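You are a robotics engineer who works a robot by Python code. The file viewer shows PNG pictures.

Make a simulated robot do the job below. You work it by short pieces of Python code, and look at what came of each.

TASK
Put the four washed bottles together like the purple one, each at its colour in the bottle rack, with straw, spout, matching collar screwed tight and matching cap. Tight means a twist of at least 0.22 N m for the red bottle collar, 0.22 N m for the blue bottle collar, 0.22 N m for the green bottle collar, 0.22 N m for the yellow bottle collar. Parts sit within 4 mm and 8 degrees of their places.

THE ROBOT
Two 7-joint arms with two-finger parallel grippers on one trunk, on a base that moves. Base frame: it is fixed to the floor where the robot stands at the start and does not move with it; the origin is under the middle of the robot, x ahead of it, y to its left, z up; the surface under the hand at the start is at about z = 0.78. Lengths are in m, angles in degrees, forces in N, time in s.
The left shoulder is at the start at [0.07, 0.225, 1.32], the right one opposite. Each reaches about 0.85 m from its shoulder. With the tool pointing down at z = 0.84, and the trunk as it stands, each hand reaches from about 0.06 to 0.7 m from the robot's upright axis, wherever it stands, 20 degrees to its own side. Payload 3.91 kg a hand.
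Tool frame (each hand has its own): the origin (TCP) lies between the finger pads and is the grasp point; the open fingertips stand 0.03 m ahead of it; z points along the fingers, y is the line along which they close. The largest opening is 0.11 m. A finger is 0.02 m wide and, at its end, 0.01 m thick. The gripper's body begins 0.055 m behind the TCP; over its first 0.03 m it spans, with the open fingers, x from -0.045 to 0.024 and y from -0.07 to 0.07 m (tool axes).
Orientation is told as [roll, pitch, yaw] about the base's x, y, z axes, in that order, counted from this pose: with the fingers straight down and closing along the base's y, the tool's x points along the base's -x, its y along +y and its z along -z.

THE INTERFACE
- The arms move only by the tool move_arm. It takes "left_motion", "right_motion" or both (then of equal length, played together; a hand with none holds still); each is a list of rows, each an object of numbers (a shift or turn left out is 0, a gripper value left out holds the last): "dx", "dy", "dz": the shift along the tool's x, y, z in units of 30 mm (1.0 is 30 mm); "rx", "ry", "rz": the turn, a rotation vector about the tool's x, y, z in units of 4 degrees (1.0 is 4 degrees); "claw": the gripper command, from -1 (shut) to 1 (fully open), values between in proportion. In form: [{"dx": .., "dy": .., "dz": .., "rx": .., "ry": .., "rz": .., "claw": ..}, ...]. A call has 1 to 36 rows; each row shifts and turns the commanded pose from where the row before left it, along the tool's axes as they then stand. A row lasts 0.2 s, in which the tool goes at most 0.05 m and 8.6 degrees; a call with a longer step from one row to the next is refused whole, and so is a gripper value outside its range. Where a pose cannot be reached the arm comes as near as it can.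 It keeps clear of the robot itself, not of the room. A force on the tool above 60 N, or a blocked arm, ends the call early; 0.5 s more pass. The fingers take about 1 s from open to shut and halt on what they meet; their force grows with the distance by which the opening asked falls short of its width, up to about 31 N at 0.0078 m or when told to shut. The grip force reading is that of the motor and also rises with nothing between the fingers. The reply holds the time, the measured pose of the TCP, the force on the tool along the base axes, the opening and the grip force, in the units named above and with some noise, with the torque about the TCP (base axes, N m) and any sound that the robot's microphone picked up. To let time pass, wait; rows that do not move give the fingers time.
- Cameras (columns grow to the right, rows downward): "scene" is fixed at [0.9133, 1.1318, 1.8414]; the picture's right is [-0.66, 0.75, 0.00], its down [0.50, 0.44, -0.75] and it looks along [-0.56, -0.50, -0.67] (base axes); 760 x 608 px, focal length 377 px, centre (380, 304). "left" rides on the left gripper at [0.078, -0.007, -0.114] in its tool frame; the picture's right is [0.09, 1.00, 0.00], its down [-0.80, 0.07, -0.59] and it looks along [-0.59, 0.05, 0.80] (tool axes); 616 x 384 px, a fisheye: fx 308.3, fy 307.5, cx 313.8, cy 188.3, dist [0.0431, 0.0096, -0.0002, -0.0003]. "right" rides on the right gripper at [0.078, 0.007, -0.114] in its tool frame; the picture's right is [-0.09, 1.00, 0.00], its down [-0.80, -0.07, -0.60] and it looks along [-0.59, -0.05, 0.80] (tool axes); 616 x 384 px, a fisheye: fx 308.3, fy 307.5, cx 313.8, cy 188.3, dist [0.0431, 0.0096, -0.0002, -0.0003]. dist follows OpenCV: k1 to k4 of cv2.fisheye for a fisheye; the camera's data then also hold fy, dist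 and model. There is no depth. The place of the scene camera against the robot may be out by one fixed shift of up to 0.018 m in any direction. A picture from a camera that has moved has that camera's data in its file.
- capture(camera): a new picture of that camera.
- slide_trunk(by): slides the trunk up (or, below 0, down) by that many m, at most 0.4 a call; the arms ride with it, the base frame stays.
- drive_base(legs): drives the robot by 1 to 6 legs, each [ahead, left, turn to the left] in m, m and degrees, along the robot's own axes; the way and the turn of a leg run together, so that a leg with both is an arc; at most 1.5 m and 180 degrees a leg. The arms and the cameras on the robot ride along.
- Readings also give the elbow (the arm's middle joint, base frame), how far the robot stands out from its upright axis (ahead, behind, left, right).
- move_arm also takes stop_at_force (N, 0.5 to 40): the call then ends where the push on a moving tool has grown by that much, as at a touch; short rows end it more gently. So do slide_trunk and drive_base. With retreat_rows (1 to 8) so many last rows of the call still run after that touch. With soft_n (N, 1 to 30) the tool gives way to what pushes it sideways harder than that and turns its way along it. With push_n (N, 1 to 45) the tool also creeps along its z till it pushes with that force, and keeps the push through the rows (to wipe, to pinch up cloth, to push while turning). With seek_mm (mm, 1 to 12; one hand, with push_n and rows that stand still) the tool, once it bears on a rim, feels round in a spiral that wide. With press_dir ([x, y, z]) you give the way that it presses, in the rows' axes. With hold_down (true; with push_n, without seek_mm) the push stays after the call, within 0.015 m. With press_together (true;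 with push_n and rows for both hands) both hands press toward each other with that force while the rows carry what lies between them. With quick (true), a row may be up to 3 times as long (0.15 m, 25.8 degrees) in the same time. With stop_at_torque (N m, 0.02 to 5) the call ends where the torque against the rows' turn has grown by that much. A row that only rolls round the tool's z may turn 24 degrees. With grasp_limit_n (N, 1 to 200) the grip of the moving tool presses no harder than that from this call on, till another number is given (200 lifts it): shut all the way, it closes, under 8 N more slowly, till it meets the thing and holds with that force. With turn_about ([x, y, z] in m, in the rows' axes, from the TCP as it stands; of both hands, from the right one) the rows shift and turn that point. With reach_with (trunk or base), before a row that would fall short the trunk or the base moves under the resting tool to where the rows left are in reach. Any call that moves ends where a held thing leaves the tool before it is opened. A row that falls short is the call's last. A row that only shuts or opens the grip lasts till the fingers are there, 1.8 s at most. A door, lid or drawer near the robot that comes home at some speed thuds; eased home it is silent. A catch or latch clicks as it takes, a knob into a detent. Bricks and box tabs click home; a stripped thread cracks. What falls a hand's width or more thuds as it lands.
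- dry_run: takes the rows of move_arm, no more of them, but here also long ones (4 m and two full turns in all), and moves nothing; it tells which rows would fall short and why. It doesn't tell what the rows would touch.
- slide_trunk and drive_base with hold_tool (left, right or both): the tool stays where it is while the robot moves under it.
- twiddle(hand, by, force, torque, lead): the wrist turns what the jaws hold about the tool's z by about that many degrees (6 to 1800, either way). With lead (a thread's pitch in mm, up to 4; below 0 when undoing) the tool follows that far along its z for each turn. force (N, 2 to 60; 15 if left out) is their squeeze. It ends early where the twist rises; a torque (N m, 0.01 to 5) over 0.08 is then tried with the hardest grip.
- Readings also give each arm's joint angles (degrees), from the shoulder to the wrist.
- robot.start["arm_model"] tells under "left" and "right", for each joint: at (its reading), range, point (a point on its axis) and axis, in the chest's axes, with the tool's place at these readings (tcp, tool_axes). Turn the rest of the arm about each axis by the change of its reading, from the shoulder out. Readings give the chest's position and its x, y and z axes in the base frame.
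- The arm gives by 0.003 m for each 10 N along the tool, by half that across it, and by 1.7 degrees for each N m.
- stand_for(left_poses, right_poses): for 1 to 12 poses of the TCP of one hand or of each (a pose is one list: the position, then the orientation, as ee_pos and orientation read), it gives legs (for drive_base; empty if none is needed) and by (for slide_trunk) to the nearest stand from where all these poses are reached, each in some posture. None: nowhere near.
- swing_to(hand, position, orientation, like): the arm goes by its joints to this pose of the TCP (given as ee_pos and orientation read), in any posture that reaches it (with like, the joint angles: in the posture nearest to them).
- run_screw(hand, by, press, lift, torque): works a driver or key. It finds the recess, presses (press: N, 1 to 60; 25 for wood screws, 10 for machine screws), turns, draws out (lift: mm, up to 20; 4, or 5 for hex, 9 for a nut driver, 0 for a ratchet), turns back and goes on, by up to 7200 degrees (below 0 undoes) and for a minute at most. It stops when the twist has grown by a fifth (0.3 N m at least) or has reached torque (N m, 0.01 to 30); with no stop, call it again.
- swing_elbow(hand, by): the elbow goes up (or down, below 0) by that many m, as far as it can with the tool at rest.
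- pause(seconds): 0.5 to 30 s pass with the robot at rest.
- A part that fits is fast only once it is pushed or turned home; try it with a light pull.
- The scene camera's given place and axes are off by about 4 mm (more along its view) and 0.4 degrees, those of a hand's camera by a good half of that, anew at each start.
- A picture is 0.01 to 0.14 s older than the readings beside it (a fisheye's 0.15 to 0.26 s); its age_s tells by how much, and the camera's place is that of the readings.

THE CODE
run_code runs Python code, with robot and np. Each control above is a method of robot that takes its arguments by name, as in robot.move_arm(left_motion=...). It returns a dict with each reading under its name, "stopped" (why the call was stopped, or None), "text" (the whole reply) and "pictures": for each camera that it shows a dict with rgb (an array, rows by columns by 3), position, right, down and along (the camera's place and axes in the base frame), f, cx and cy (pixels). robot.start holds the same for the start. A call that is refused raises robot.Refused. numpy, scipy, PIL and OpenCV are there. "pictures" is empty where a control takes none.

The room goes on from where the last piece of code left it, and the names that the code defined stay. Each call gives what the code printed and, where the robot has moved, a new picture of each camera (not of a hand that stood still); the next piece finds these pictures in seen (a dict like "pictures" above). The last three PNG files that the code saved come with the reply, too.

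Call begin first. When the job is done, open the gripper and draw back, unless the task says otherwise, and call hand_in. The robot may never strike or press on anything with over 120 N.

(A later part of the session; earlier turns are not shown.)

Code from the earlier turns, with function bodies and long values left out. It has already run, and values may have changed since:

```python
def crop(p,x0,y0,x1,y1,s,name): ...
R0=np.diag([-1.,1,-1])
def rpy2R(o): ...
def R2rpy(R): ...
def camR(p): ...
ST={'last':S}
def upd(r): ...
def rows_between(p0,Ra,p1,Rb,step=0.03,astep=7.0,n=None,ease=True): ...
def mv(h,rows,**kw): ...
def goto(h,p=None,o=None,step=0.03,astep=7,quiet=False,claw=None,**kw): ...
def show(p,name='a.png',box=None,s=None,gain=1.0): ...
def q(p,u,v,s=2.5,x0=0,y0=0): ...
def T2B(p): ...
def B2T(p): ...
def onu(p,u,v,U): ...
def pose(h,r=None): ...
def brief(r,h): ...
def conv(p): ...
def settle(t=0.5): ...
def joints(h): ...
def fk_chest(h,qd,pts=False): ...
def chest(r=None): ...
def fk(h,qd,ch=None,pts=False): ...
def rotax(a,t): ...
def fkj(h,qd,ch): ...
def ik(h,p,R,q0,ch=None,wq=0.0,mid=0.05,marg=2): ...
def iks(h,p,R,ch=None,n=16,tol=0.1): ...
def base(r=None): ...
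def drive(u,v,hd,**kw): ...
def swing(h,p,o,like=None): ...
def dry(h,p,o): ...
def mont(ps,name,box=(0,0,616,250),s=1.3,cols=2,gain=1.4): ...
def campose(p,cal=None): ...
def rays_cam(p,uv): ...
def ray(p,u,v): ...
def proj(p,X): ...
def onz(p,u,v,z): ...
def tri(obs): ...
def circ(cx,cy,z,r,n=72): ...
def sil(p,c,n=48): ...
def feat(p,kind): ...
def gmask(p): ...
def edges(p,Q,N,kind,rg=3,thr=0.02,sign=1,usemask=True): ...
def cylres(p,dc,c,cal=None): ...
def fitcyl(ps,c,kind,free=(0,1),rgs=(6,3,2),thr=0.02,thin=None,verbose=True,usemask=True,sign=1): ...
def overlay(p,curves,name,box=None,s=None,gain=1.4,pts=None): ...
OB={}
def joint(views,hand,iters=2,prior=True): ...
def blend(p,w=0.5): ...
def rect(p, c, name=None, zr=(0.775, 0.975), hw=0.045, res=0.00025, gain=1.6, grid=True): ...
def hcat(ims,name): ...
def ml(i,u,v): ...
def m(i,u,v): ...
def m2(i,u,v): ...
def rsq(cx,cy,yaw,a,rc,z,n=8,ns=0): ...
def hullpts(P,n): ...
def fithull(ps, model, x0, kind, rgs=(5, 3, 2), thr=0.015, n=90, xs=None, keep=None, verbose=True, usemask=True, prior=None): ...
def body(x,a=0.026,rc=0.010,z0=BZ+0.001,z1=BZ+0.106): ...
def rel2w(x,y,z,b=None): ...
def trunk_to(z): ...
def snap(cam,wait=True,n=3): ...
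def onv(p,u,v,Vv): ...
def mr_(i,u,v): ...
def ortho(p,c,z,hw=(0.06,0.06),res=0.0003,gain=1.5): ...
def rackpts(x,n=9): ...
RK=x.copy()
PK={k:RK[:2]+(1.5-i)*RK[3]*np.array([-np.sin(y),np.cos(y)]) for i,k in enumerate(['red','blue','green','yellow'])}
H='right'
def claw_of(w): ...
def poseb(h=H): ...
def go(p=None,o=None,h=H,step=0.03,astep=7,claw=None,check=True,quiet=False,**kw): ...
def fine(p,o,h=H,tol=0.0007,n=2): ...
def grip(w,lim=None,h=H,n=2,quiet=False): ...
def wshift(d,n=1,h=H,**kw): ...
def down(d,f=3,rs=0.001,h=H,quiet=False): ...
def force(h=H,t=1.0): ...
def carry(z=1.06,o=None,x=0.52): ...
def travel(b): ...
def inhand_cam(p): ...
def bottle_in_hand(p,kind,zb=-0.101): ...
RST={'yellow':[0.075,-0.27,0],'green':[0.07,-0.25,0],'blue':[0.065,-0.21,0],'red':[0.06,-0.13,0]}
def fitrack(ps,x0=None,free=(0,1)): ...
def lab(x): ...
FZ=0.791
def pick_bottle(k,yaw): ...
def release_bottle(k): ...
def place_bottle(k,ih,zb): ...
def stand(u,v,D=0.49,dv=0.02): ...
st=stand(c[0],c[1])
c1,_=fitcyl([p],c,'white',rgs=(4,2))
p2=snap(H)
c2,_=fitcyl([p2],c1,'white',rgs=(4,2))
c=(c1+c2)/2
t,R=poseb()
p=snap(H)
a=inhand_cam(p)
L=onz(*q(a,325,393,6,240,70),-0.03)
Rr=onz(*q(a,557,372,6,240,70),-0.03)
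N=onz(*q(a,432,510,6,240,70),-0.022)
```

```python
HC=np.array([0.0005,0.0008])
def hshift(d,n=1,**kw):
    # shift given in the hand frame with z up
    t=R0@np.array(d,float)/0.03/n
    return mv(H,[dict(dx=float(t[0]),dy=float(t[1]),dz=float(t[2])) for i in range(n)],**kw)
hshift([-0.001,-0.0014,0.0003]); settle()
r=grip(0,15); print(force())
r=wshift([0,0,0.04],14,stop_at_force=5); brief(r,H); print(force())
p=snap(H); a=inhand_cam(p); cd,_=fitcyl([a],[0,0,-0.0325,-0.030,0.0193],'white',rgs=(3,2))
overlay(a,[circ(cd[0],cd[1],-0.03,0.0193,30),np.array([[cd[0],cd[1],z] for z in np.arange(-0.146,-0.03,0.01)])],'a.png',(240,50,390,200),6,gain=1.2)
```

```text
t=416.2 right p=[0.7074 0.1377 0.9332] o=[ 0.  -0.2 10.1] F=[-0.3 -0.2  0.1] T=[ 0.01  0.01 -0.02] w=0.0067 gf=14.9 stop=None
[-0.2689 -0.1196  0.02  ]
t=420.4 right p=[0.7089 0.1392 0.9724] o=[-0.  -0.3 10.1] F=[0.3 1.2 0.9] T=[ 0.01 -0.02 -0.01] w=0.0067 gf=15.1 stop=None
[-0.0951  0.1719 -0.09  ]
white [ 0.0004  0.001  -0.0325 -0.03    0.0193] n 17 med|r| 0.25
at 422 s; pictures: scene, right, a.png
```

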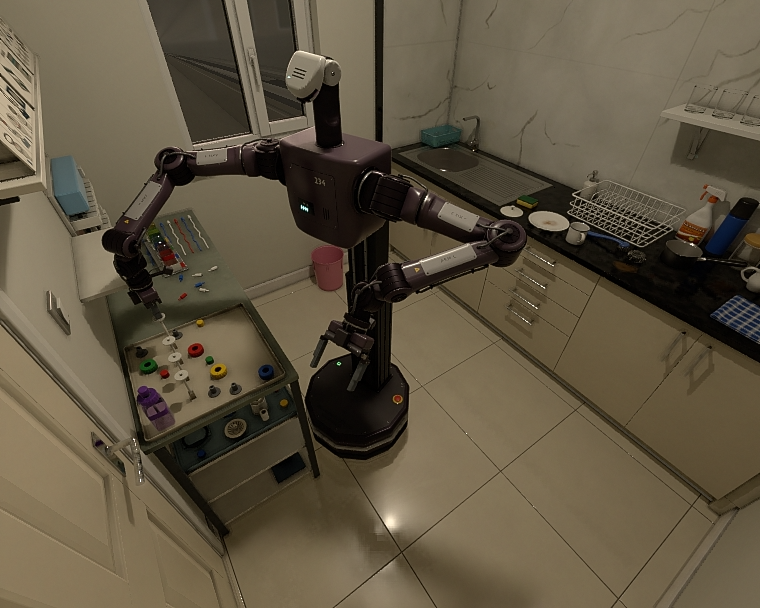

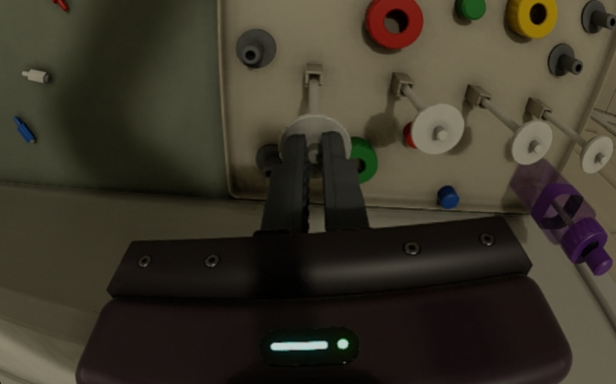

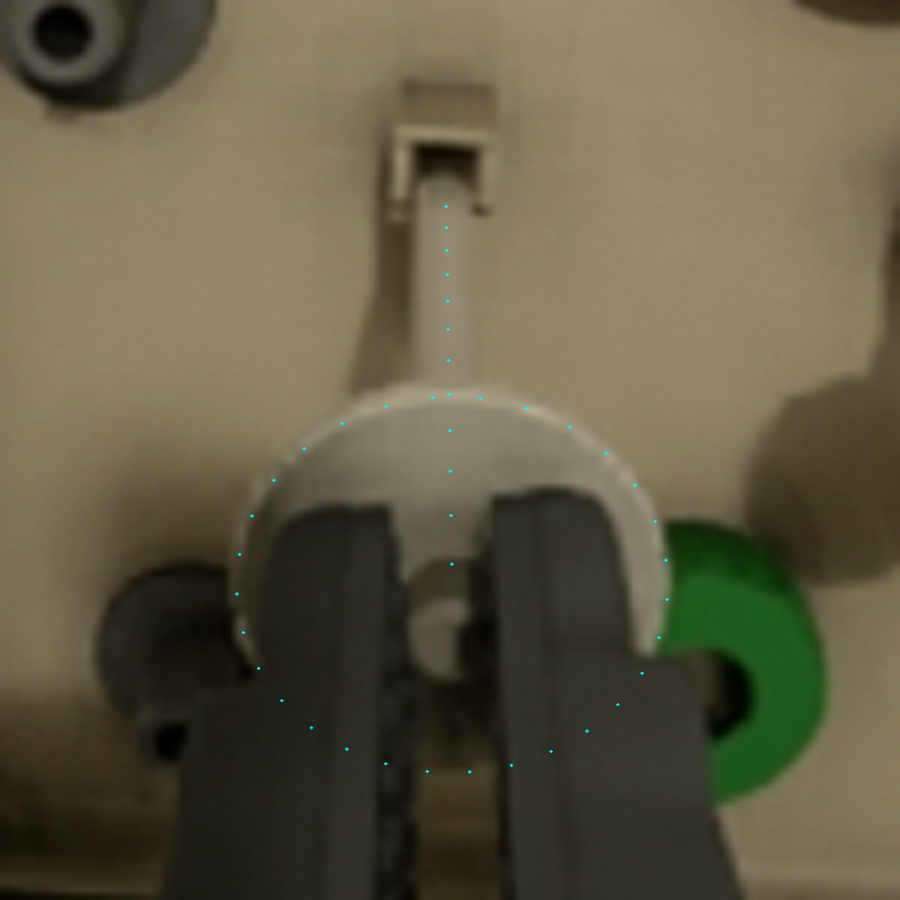

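```python
NZ=FZ+0.130
NK={k:PK[k]+np.array([0.001,0.]) for k in PK}
def to_rack(k,z,yaw=RK[2],o=None):
    t,R=poseb(); go([t[0],t[1],z],None,quiet=True)
    if t[0]>0.70: b=base(); drive(b[0]-(t[0]-0.62),b[1],b[2])
    carry(z=z,o=[0,0,base()[2]+yaw] if o is None else [o[0],o[1],base()[2]+o[2]]); travel(RST[k])
to_rack('yellow',1.10)
k='yellow'
go([*NK[k],1.10],[0,0,RK[2]]); fine([*NK[k],1.085],[0,0,RK[2]]); print(joints(H))
p=snap(H,n=4)
def neckfit(p,k,c0=None,verbose=True):
    c0=NK[k] if c0 is None else c0
    o=campose(p)[0]
    def arc(c,z,r,lo,hi,n=30):
        a0=np.arctan2(c[1]-o[1],c[0]-o[0]); t=a0+np.radians(np.linspace(lo,hi,n)); return np.c_[c[0]+r*np.cos(t),c[1]+r*np.sin(t),np.full(n,z)]
    def band(x): return np.r_[rsq(x[0],x[1],RK[2],0.0272,0.0125,FZ+0.060),rsq(x[0],x[1],RK[2],0.0272,0.0125,FZ+0.082)]
    def kp(p,Q,N):
        d=proj(p,[*c0,FZ+0.1])-proj(p,[*c0,FZ]); d/=np.linalg.norm(d); return N@d<0.25
    xb,e,ob=fithull([p],band,c0,k,rgs=(3,2),keep=kp,verbose=False,thr=0.02)
    def kp2(p,Q,N):
        d=proj(p,[*c0,FZ+0.1])-proj(p,[*c0,FZ]); d/=np.linalg.norm(d); return N@d>0.55
    try: xn,e2,ob2=fithull([p],lambda x:circ(x[0],x[1],NZ-0.0005,0.0195),xb,k,rgs=(3,2),keep=kp2,verbose=False,thr=0.008)
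    except Exception as ex: xn,e2=xb,9
    if verbose: print(k,'band',xb,round(e,2),'neck',xn,round(e2,2))
    return xb,xn
xb,xn=neckfit(p,k)
overlay(p,[circ(*xb,NZ,0.0195,30),rsq(*xb,RK[2],0.0272,0.0125,FZ+0.060,ns=40),rsq(*xb,RK[2],0.0272,0.0125,FZ+0.082,ns=40)],'a.png',(240,10,440,170),6,gain=1.7)
for kk in('green','blue','red'): neckfit(p,kk)
```

```text
base [-0.0139  0.3528 20.2   ] stop None t 426.3
base [ 0.0726 -0.2622  0.1   ] stop None t 433.6
t=435.9 right p=[ 0.6266 -0.6405  1.1014] o=[-0.1  0.2  4.4] F=[-0.2 -0.6 -0.3] T=[-0.    0.01 -0.01] w=0.0067 gf=14.9 stop=None
[105.3, 48.0, -122.8, 73.6, -72.4, 15.5, 110.7]
yellow band [ 0.6236 -0.6403] 0.41 neck [ 0.6261 -0.6397] 0.22
green band [ 0.6177 -0.5487] 0.22 neck [ 0.618  -0.5499] 0.25
blue band [ 0.6107 -0.4584] 0.23 neck [ 0.6096 -0.459 ] 0.37
red band [ 0.6047 -0.3689] 0.23 neck [ 0.6044 -0.3702] 0.08
at 439 s; pictures: scene, right, left, a.png
```

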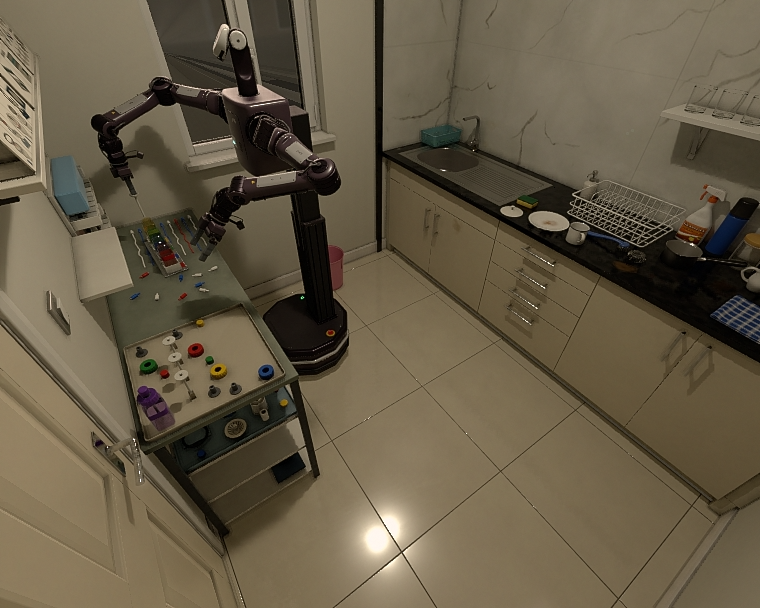

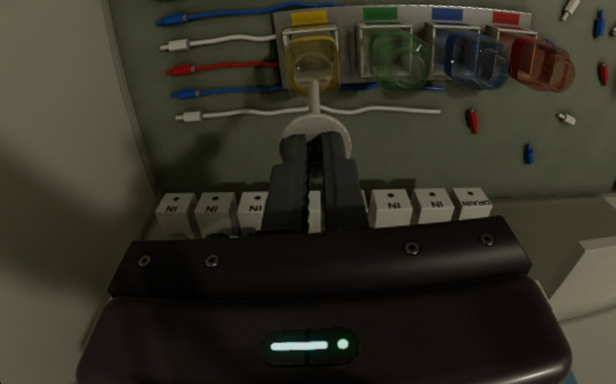

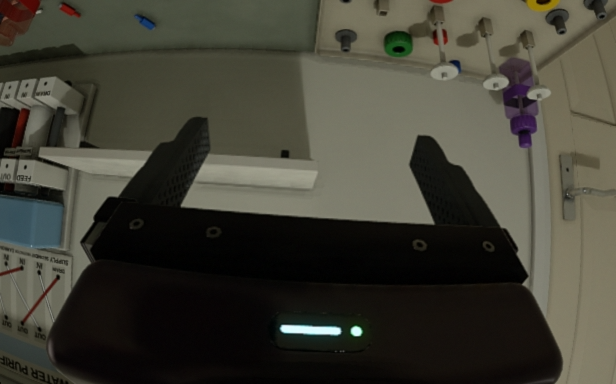

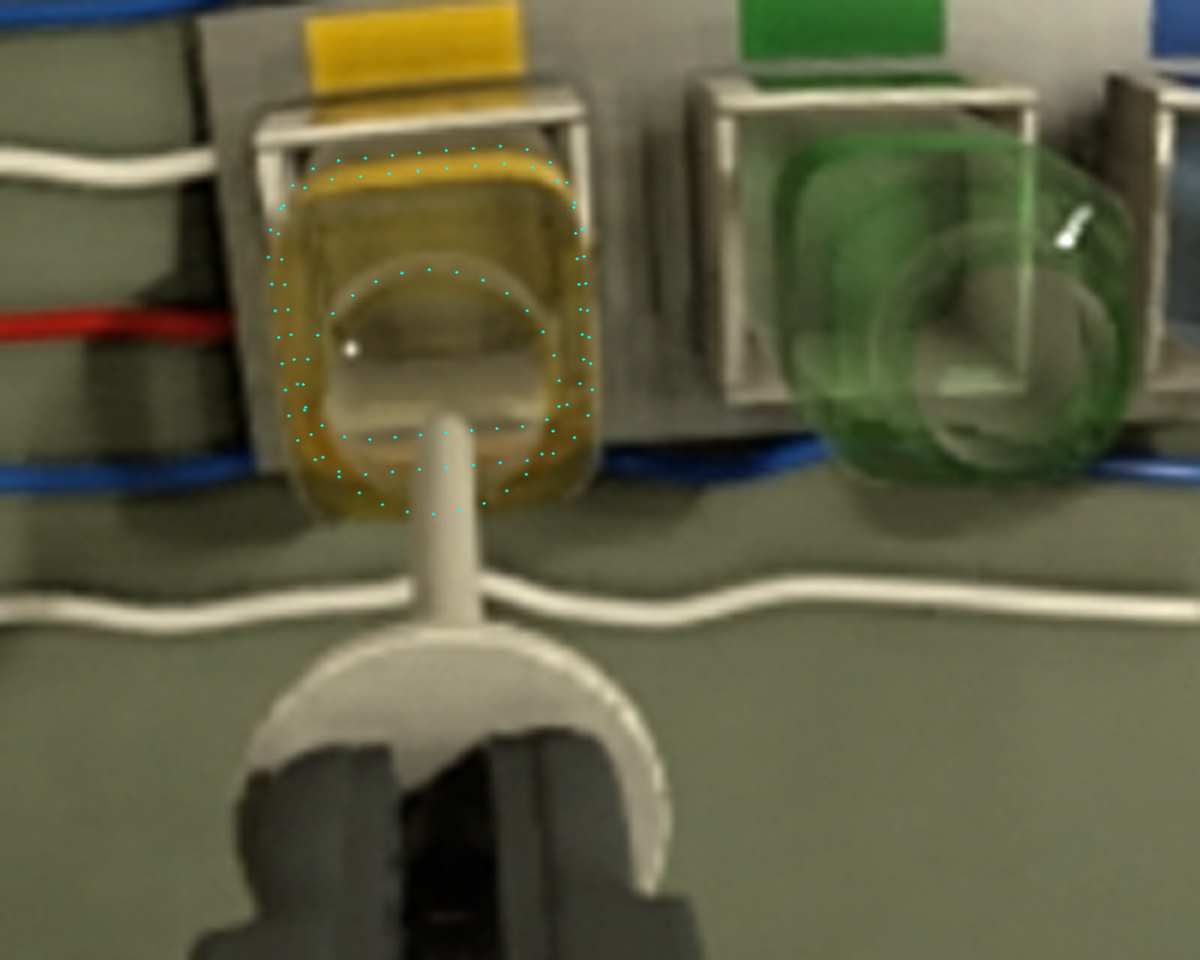

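```python
r=go([0.626,-0.6408,0.968],[0,0,RK[2]],step=0.01,stop_at_force=4); t,R=poseb(); print(t)
p=snap(H,n=5); xb,xn=neckfit(p,k); x=fitrack([p])
a=inhand_cam(p); cd,_=fitcyl([a],[0,0,-0.0325,-0.030,0.0193],'white',rgs=(3,2))
im1=overlay(p,[circ(*xb,NZ,0.0195,30),rsq(*xb,RK[2],0.0272,0.0125,FZ+0.060,ns=40),rsq(*xb,RK[2],0.0272,0.0125,FZ+0.082,ns=40)],None,(245,40,385,190),5.5,gain=1.7)
hcat([im1,overlay(p,[],None,(245,40,385,190),5.5,gain=1.7)],'a.png')
```

```text
t=445.0 right p=[ 0.6284 -0.6393  0.9691] o=[-0.1 -0.1  4.3] F=[0.1 0.1 0.5] T=[-0.01  0.03  0.  ] w=0.0067 gf=14.4 stop=None
[ 0.6282 -0.6398  0.969 ]
yellow band [ 0.625  -0.6397] 0.34 neck [ 0.625  -0.6397] 9
rack shift mm [-0.6566  0.0595] med 0.2 99
white [ 0.0001  0.0012 -0.0325 -0.03    0.0193] n 22 med|r| 0.18
at 446 s; pictures: scene, right, a.png
```

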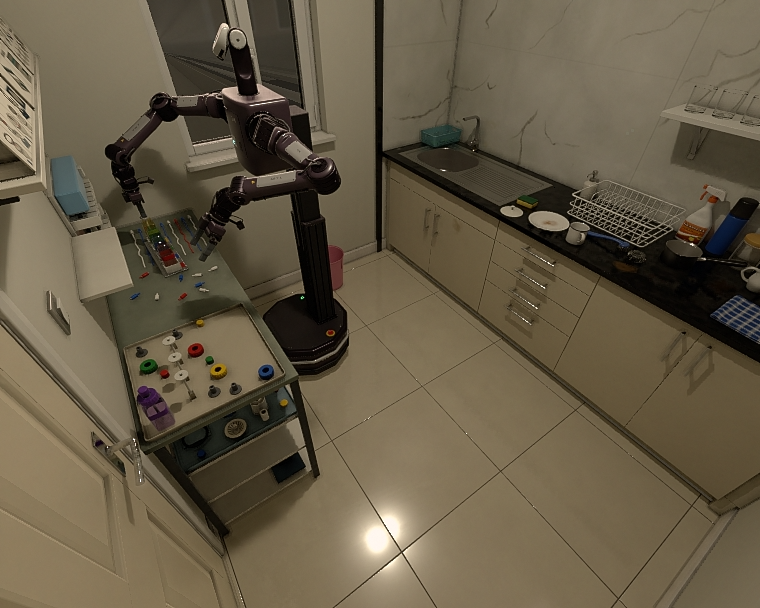

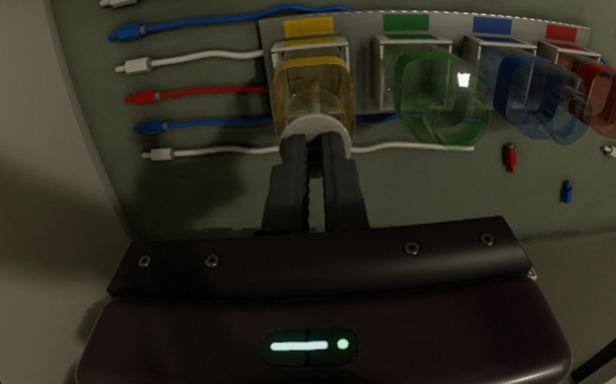

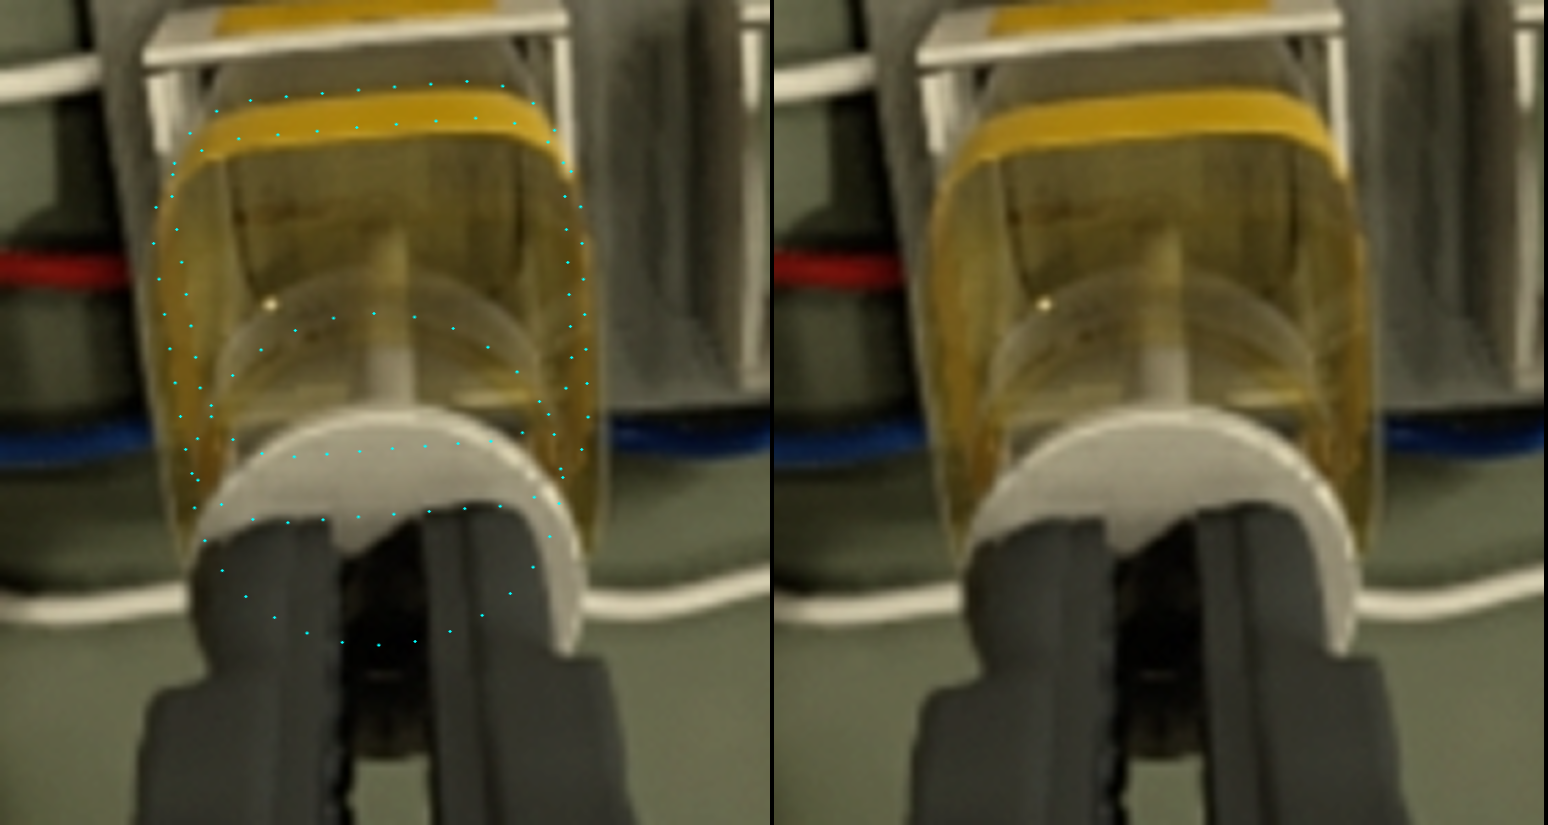

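```python
dc=p['tcp']+p['R']@R0@np.r_[cd[:2],-0.03]; d=np.array([0.6263,-0.6398])-dc[:2]; print(d)
wshift([*d,0]); settle()
r=down(0.022,3,0.001); t,R=poseb(); print(t,force())
p=snap(H,n=4)
hcat([overlay(p,[circ(0.6263,-0.6398,NZ,0.0195,30)],None,(245,40,385,190),5.5,gain=1.7)],'a.png')
```

```text
[-0.002  -0.0012]
t=450.8 right p=[ 0.626  -0.642   0.9562] o=[-0.1 -0.1  4.3] F=[0.6 0.5 0.1] T=[-0.01 -0.    0.01] w=0.0067 gf=14.7 stop=stopped in row 15 (right hand): the force on the tool changed by as much as was asked; the commanded pose now lies on the row's line, as far along as the tool got
[ 0.6256 -0.6421  0.9566] [-0.1988 -0.0297 -0.1   ]
at 453 s; pictures: scene, right, a.png
```

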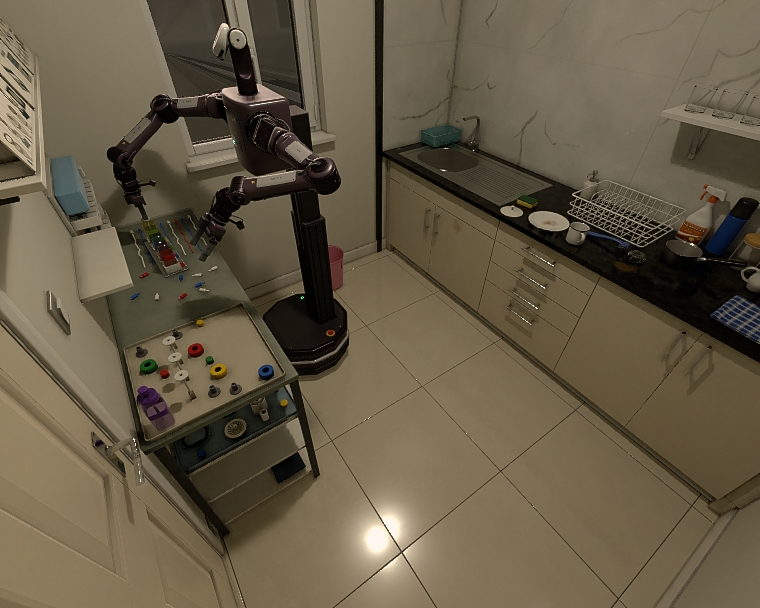

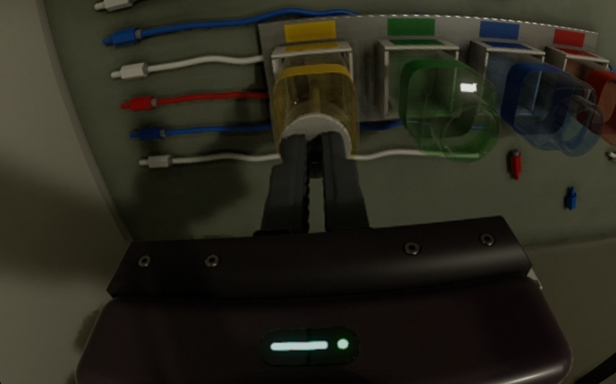

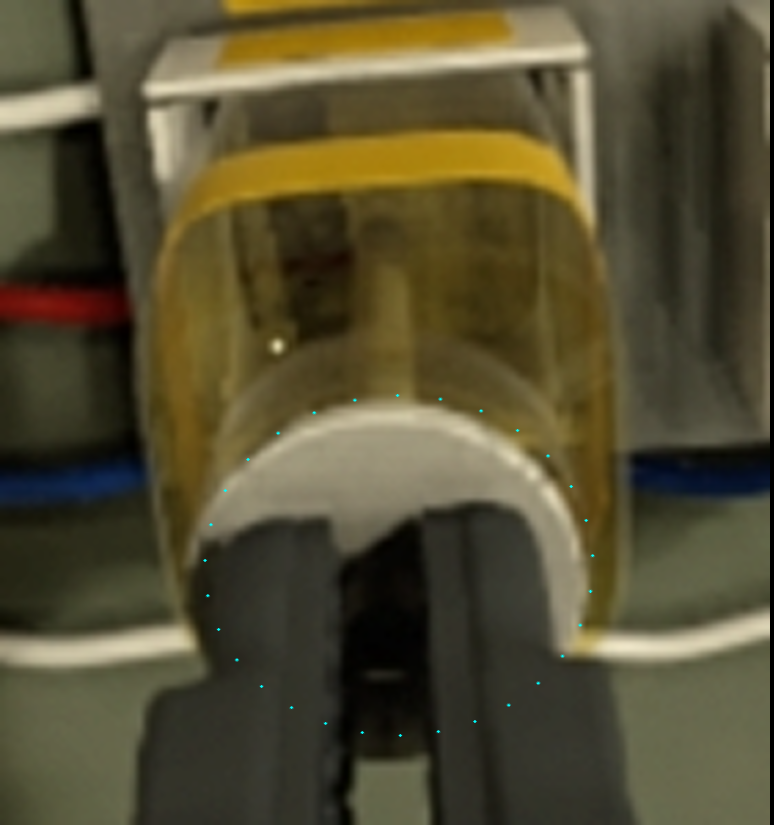

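```python
for pp,o in [([0.50,-0.56,0.93],[0,-58,-35]),([0.52,-0.55,0.93],[0,-58,-45]),([0.48,-0.50,0.93],[0,-58,-45])]:
    print(pp,o,dry('left',pp,o)['text'])
    for x in iks('left',pp,rpy2R(o)): print('     ',x.round(0),fkj('left',x,chest())[3][3:5])
print(pose('left')[0],joints('left'),B2T(ST['last']['right_elbow']))
```

```text
[0.5, -0.56, 0.93] [0, -58, -35] left hand would fall short: row 17 (row 17: the arm would meet the robot's body; short by 0.017 m and 1.0 degrees; the last pose is in reach with the trunk moved by -0.05 m; with reach_with the robot looks for a place from which the rows are in reach)
      [ 30. -17. -93.  54.  26. -38.  45.] [[ 0.2849 -0.1404  1.1387]
 [ 0.3313 -0.4023  1.0346]]
[0.52, -0.55, 0.93] [0, -58, -45] every row is in reach
      [ 32. -11. -86.  59.  13. -30.  42.] [[ 0.299  -0.1102  1.1361]
 [ 0.3742 -0.369   1.0417]]
      [ 19. -14. -67.  59.  14. -25.  17.] [[ 0.2422 -0.1279  1.114 ]
 [ 0.3603 -0.3775  1.0409]]
[0.48, -0.5, 0.93] [0, -58, -45] every row is in reach
      [ 21.   0. -81.  76.  18. -32.  28.] [[ 0.2551 -0.0543  1.1039]
 [ 0.3276 -0.3218  1.0349]]
      [  42.    0. -105.   76.   18.  -39.   59.] [[ 0.3419 -0.0524  1.1568]
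 [ 0.3505 -0.3134  1.041 ]]
[0.4957 0.0432 1.0976] [122.6, 105.5, -146.4, 139.2, -29.2, -41.9, 96.5] [ 0.3721 -0.6776  1.3638]
at 453 s; pictures: scene
```

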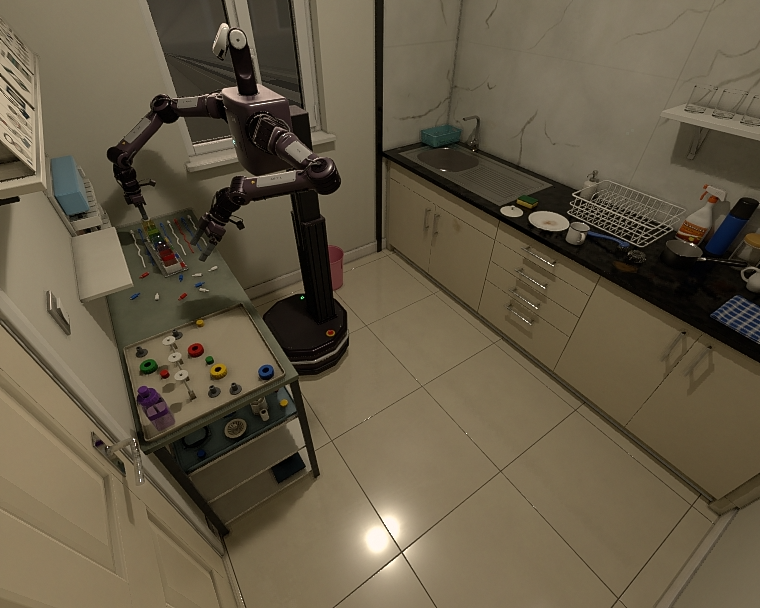

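```python
L='left'
go([0.47,-0.25,1.02],[0,-58,-30],h=L,claw=claw_of(0.09)); print(joints(L))
go([0.49,-0.53,0.935],[0,-58,-45],h=L,step=0.02); print(joints(L)); brief(settle(),H)
pl=snap(L,n=5)
hcat([rect(pl,(0.6263,-0.6398),zr=(0.87,0.96),hw=0.04,res=0.00012,gain=2),rect(pl,NK['green'],zr=(0.87,0.96),hw=0.04,res=0.00012,gain=2)],'a.png')
```

```text
t=456.0 left p=[ 0.4707 -0.2529  1.0205] o=[  0.4 -58.1 -30.4] F=[-0.3 -0.1  0.2] T=[-0.03 -0.01  0.01] w=0.09 gf=0.0 stop=None
[61.0, 39.8, -125.3, 123.1, 45.2, -51.9, 53.1]
t=460.3 left p=[ 0.4899 -0.5292  0.9321] o=[  0.2 -57.8 -45.1] F=[ 0.   0.  -0.4] T=[-0.02 -0.    0.01] w=0.09 gf=0.0 stop=None
[46.5, -5.7, -108.7, 70.1, 14.7, -40.1, 67.4]
t=460.8 right p=[ 0.6266 -0.643   0.9549] o=[ 0.  -0.2  4.3] F=[-0.5  0.3  0.2] T=[0.   0.03 0.02] w=0.0067 gf=14.5 stop=None
at 461 s; pictures: scene, left, a.png
```

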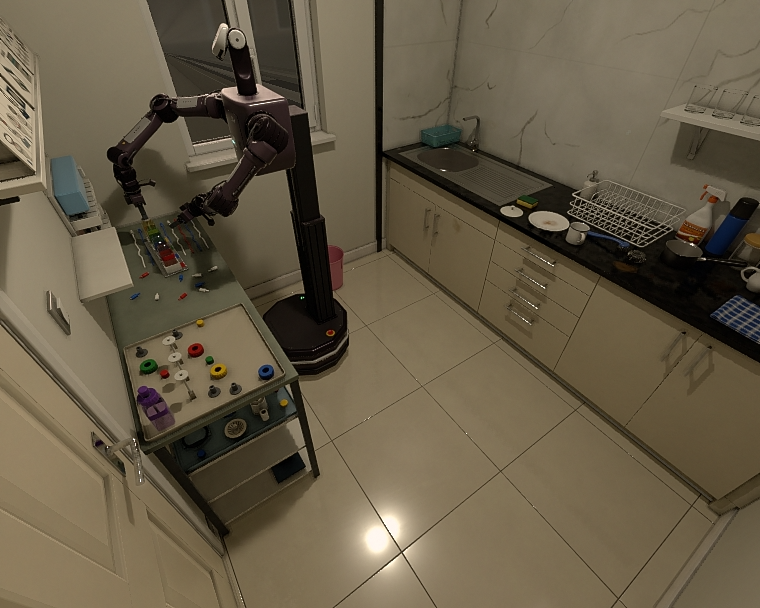

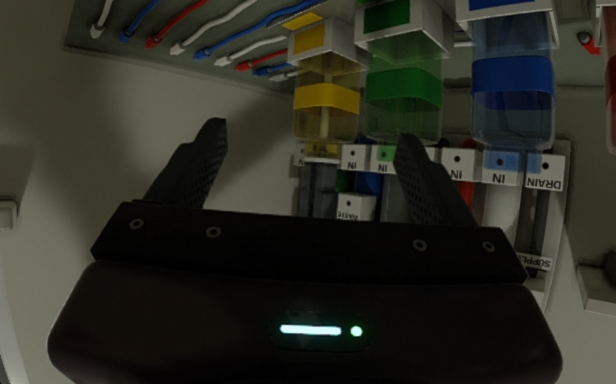

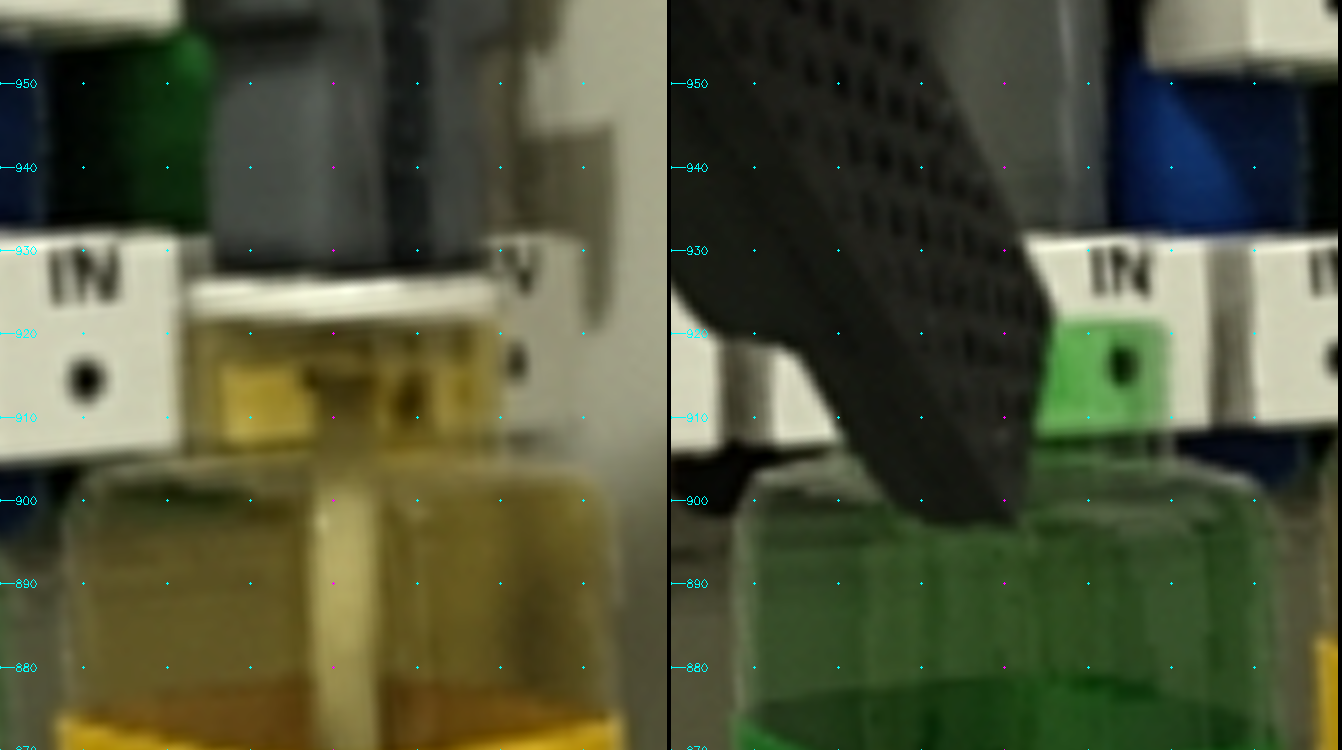

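```python
r=upd(robot.move_arm(right_motion=[{}]*8,push_n=8)); brief(r,H); print([l for l in r['text'].split('\n') if not l.startswith(('left','right','chest','robot','stands','trunk','time'))])
settle(); print(force())
wshift([0,0,0.002]); 
grip(0.02); wshift([0,0,0.035],4)
p=snap(H,n=4); c,_=fitcyl([p],[0.6263,-0.6398,0.923,0.926,0.0193],'white',rgs=(4,2))
pl=snap(L,n=5)
hcat([rect(pl,c,zr=(0.87,0.96),hw=0.04,res=0.00012,gain=2),overlay(p,[circ(c[0],c[1],0.926,0.0193,30),circ(c[0],c[1],0.934,0.004,12)],None,(245,40,385,180),5.3,gain=1.5)],'a.png')
```

```text
t=463.1 right p=[ 0.6268 -0.6426  0.9546] o=[ 0.1 -0.3  4.3] F=[-0.6 -0.5  9.2] T=[-0.03  0.    0.02] w=0.0067 gf=15.5 stop=None
[]
[-0.8575  0.4535  8.66  ]
t=467.3 right p=[ 0.626  -0.6407  0.9561] o=[-0.1 -0.1  4.4] F=[-0.2  0.3  0.8] T=[-0.   -0.02 -0.01] w=0.0198 gf=0.0 stop=None
white [ 0.6266 -0.6407  0.923   0.926   0.0193] n 29 med|r| 0.28
at 470 s; pictures: scene, right, a.png
```

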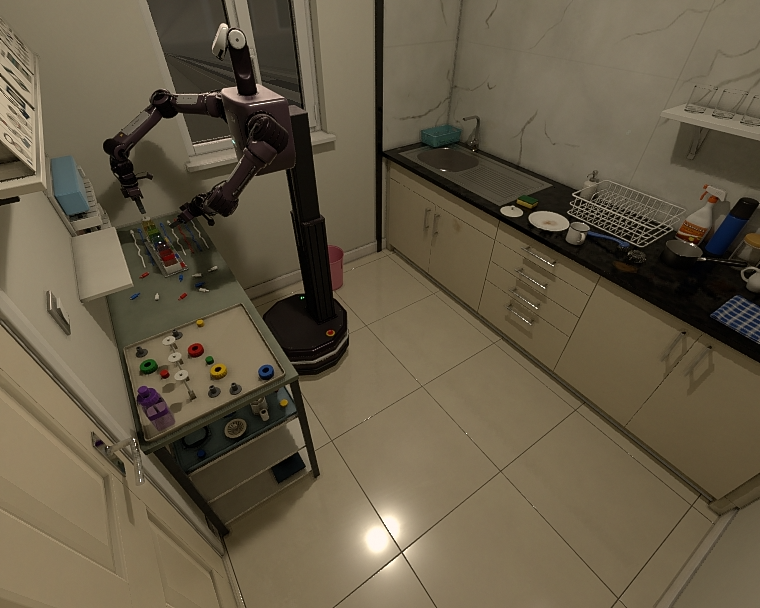

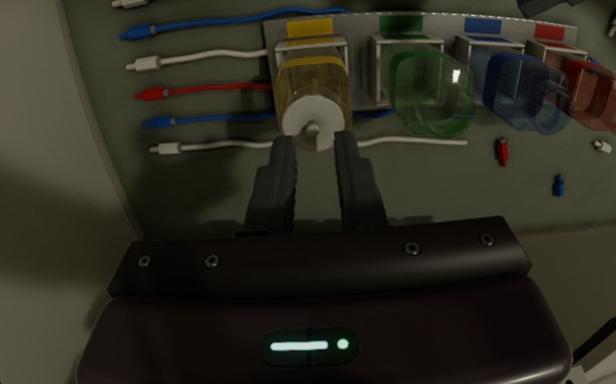

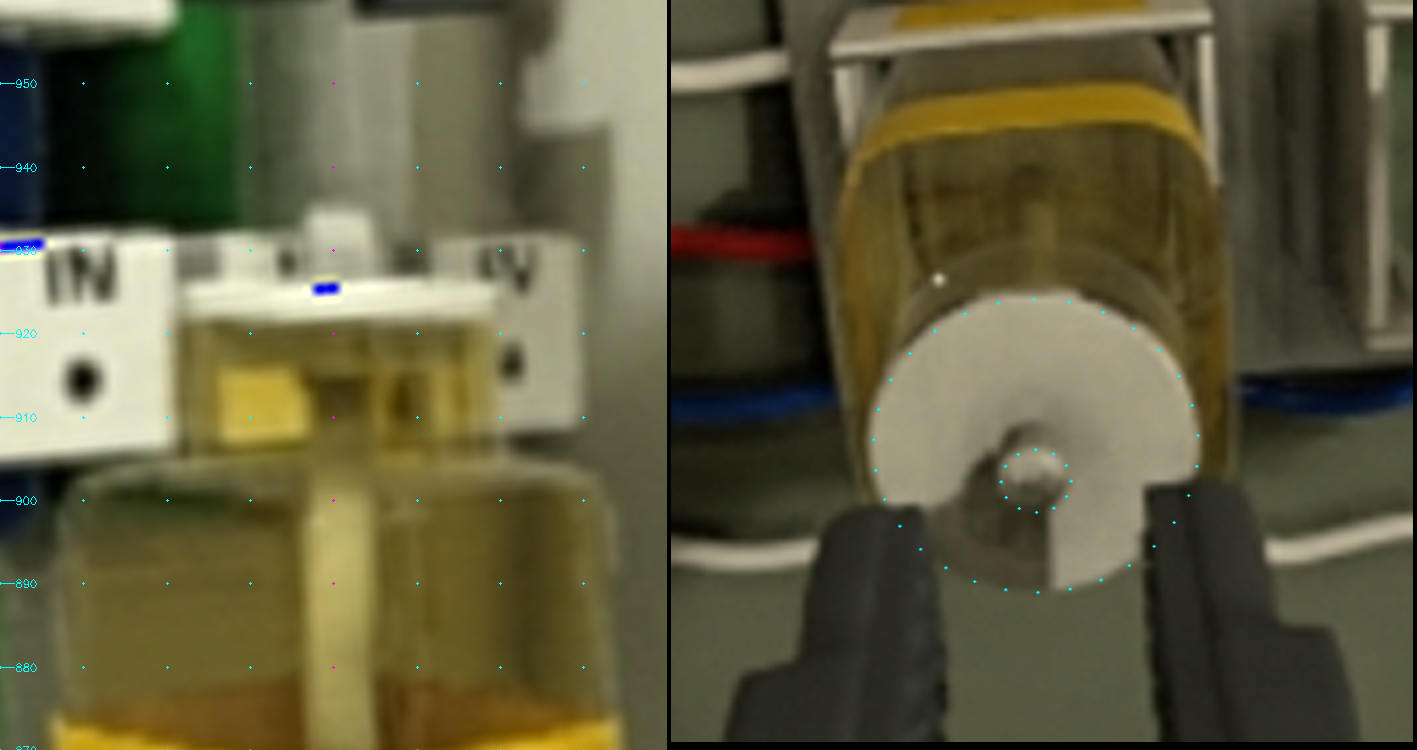

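```python
DZ=0.926
NK['yellow']=c[:2].copy()
def park_left():
    t,R=poseb(L); b=base()
    if t[2]<1.0: go([t[0]-0.03,t[1]+0.05,1.0],None,h=L,quiet=True)
    go(rel2w(0.42,0.16,chest()[0][2]-0.29),[0,-58,b[2]-20],h=L,quiet=True); print('left',joints(L))
park_left()
def pick_straw(key):
    t,R=poseb(); go([t[0],t[1],1.03],None,quiet=True); carry(z=1.06)
    c=OB[key]; travel(stand(c[0],c[1]))
    go([c[0],c[1],1.0],[0,0,10],claw=claw_of(0.05),quiet=True); print(joints(H))
    go([c[0],c[1],0.96],[0,0,10],step=0.015,quiet=True)
    p=snap(H); c1,_=fitcyl([p],c,'white',rgs=(4,2)); assert np.abs(c1-c).max()<0.004
    d=c1[:2]-(p['tcp']+p['R']@R0@np.r_[HC,-0.03])[:2]
    grip(0.02,quiet=True); settle()
    wshift([*d,0.942-p['tcp'][2]],4); settle()
    r=down(0.014,2.5,0.001); assert r['stopped']
    p=snap(H); a=inhand_cam(p); cd,_=fitcyl([a],[0,0,-0.0325,-0.030,0.0193],'white',rgs=(4,2)); print(p['tcp']); assert abs(p['tcp'][2]-0.9325)<0.003
    d=cd[:2]-HC; assert np.abs(d).max()<0.004
    hshift([*d,0.0003]); settle()
    r=grip(0,15); assert 0.005<r['right_grip_width']<0.009
    r=wshift([0,0,0.04],14,stop_at_force=5); assert not r['stopped']
    p=snap(H); a=inhand_cam(p); cd,_=fitcyl([a],[0,0,-0.0325,-0.030,0.0193],'white',rgs=(3,2))
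    return cd,overlay(a,[circ(cd[0],cd[1],-0.03,0.0193,30),np.array([[cd[0],cd[1],z] for z in np.arange(-0.146,-0.03,0.01)])],None,(255,50,375,180),4,gain=1.2)
def place_straw(k,cd):
    to_rack(k,1.10)
    go([*NK[k],1.10],[0,0,RK[2]],quiet=True); fine([*NK[k],1.085],[0,0,RK[2]],n=1)
    r=go([NK[k][0],NK[k][1]-0.001,0.972],[0,0,RK[2]],step=0.01,stop_at_force=4); assert not r['stopped']
    p=snap(H,n=4); xb,xn=neckfit(p,k); x=fitrack([p]); a=inhand_cam(p); cd,_=fitcyl([a],cd,'white',rgs=(3,2))
    tgt=0.5*(PK[k]+(x-RK)[:2]+[0.001,0])+0.5*(xb+[0.0015,-0.0003])
    dc=p['tcp']+p['R']@R0@np.r_[cd[:2],-0.03]; d=tgt-dc[:2]; print('target',tgt,'corr',d*1000); assert np.abs(d).max()<0.005
    wshift([*d,-0.004],2); settle()
    r=down(0.02,3,0.001); t,R=poseb(); print(t,force())
    return t[2]
def finish_straw(k):
    r=upd(robot.move_arm(right_motion=[{}]*8,push_n=8)); brief(r,H)
    wshift([0,0,0.002]); grip(0.024,quiet=True); wshift([0,0,0.045],4)
    p=snap(H,n=4); c,_=fitcyl([p],[*NK[k],0.923,0.926,0.0193],'white',rgs=(4,2)); NK[k]=c[:2].copy()
    return overlay(p,[circ(c[0],c[1],0.926,0.0193,30),circ(c[0],c[1],0.935,0.004,12)],None,(255,40,375,170),4,gain=1.5)
cd,im1=pick_straw('st1')
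z=place_straw('green',cd)
if z<0.958: hcat([im1,finish_straw('green')],'a.png')
```

```text
left [68.1, 76.5, -121.2, 139.5, 27.8, -42.1, 61.5]
base [ 0.0791  0.4395 20.1   ] stop None t 487.2
[93.3, 55.7, -119.6, 74.9, -64.1, 8.6, 120.9]
white [0.7087 0.2263 0.8999 0.9019 0.0193] n 44 med|r| 0.12
t=500.1 right p=[0.7057 0.2244 0.9327] o=[-0.5 -0.1 10.1] F=[ 0.  -0.4  0.1] T=[-0.04  0.01  0.  ] w=0.0198 gf=0.0 stop=stopped in row 13 (right hand): the force on the tool changed by as much as was asked; the commanded pose now lies on the row's line, as far along as the tool got
white [ 0.0015  0.0005 -0.0325 -0.03    0.0193] n 16 med|r| 0.19
[0.7063 0.2247 0.932 ]
t=503.1 right p=[0.7076 0.2253 0.932 ] o=[-0.2  0.  10.2] F=[-0.2  0.6  0.8] T=[ 0.03  0.03 -0.03] w=0.0068 gf=24.3 stop=None
white [-0.0006  0.0009 -0.0325 -0.03    0.0193] n 17 med|r| 0.48
base [-0.0085  0.4456 20.    ] stop None t 511.1
base [ 0.0631 -0.2531 -0.2   ] stop None t 519.7
t=529.6 right p=[ 0.6211 -0.5529  0.9723] o=[ 0.1 -0.3  4.8] F=[-0.3 -0.2  0.1] T=[0.02 0.01 0.01] w=0.0068 gf=24.0 stop=None
green band [ 0.6199 -0.5515] 0.37 neck [ 0.6199 -0.5515] 9
rack shift mm [ 0.138  -1.5721] med 0.1 105
white [-0.0003  0.0012 -0.0325 -0.03    0.0193] n 22 med|r| 0.11
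target [ 0.6209 -0.552 ] corr [ 0.1329 -0.6923]
t=534.5 right p=[ 0.6202 -0.5511  0.9569] o=[ 0.  -0.3  4.6] F=[-1.2 -0.   0.2] T=[ 0.02  0.   -0.03] w=0.0068 gf=24.2 stop=stopped in row 14 (right hand): the force on the tool changed by as much as was asked; the commanded pose now lies on the row's line, as far along as the tool got
[ 0.6199 -0.5526  0.9558] [ 0.1232  0.1653 -0.11  ]
t=537.8 right p=[ 0.6206 -0.552   0.956 ] o=[-0.  -0.2  4.5] F=[-2.   0.   7.6] T=[-0.01  0.11 -0.04] w=0.0068 gf=24.3 stop=None
white [ 0.6205 -0.5515  0.923   0.926   0.0193] n 38 med|r| 0.31
at 542 s; pictures: scene, right, left, a.png
```

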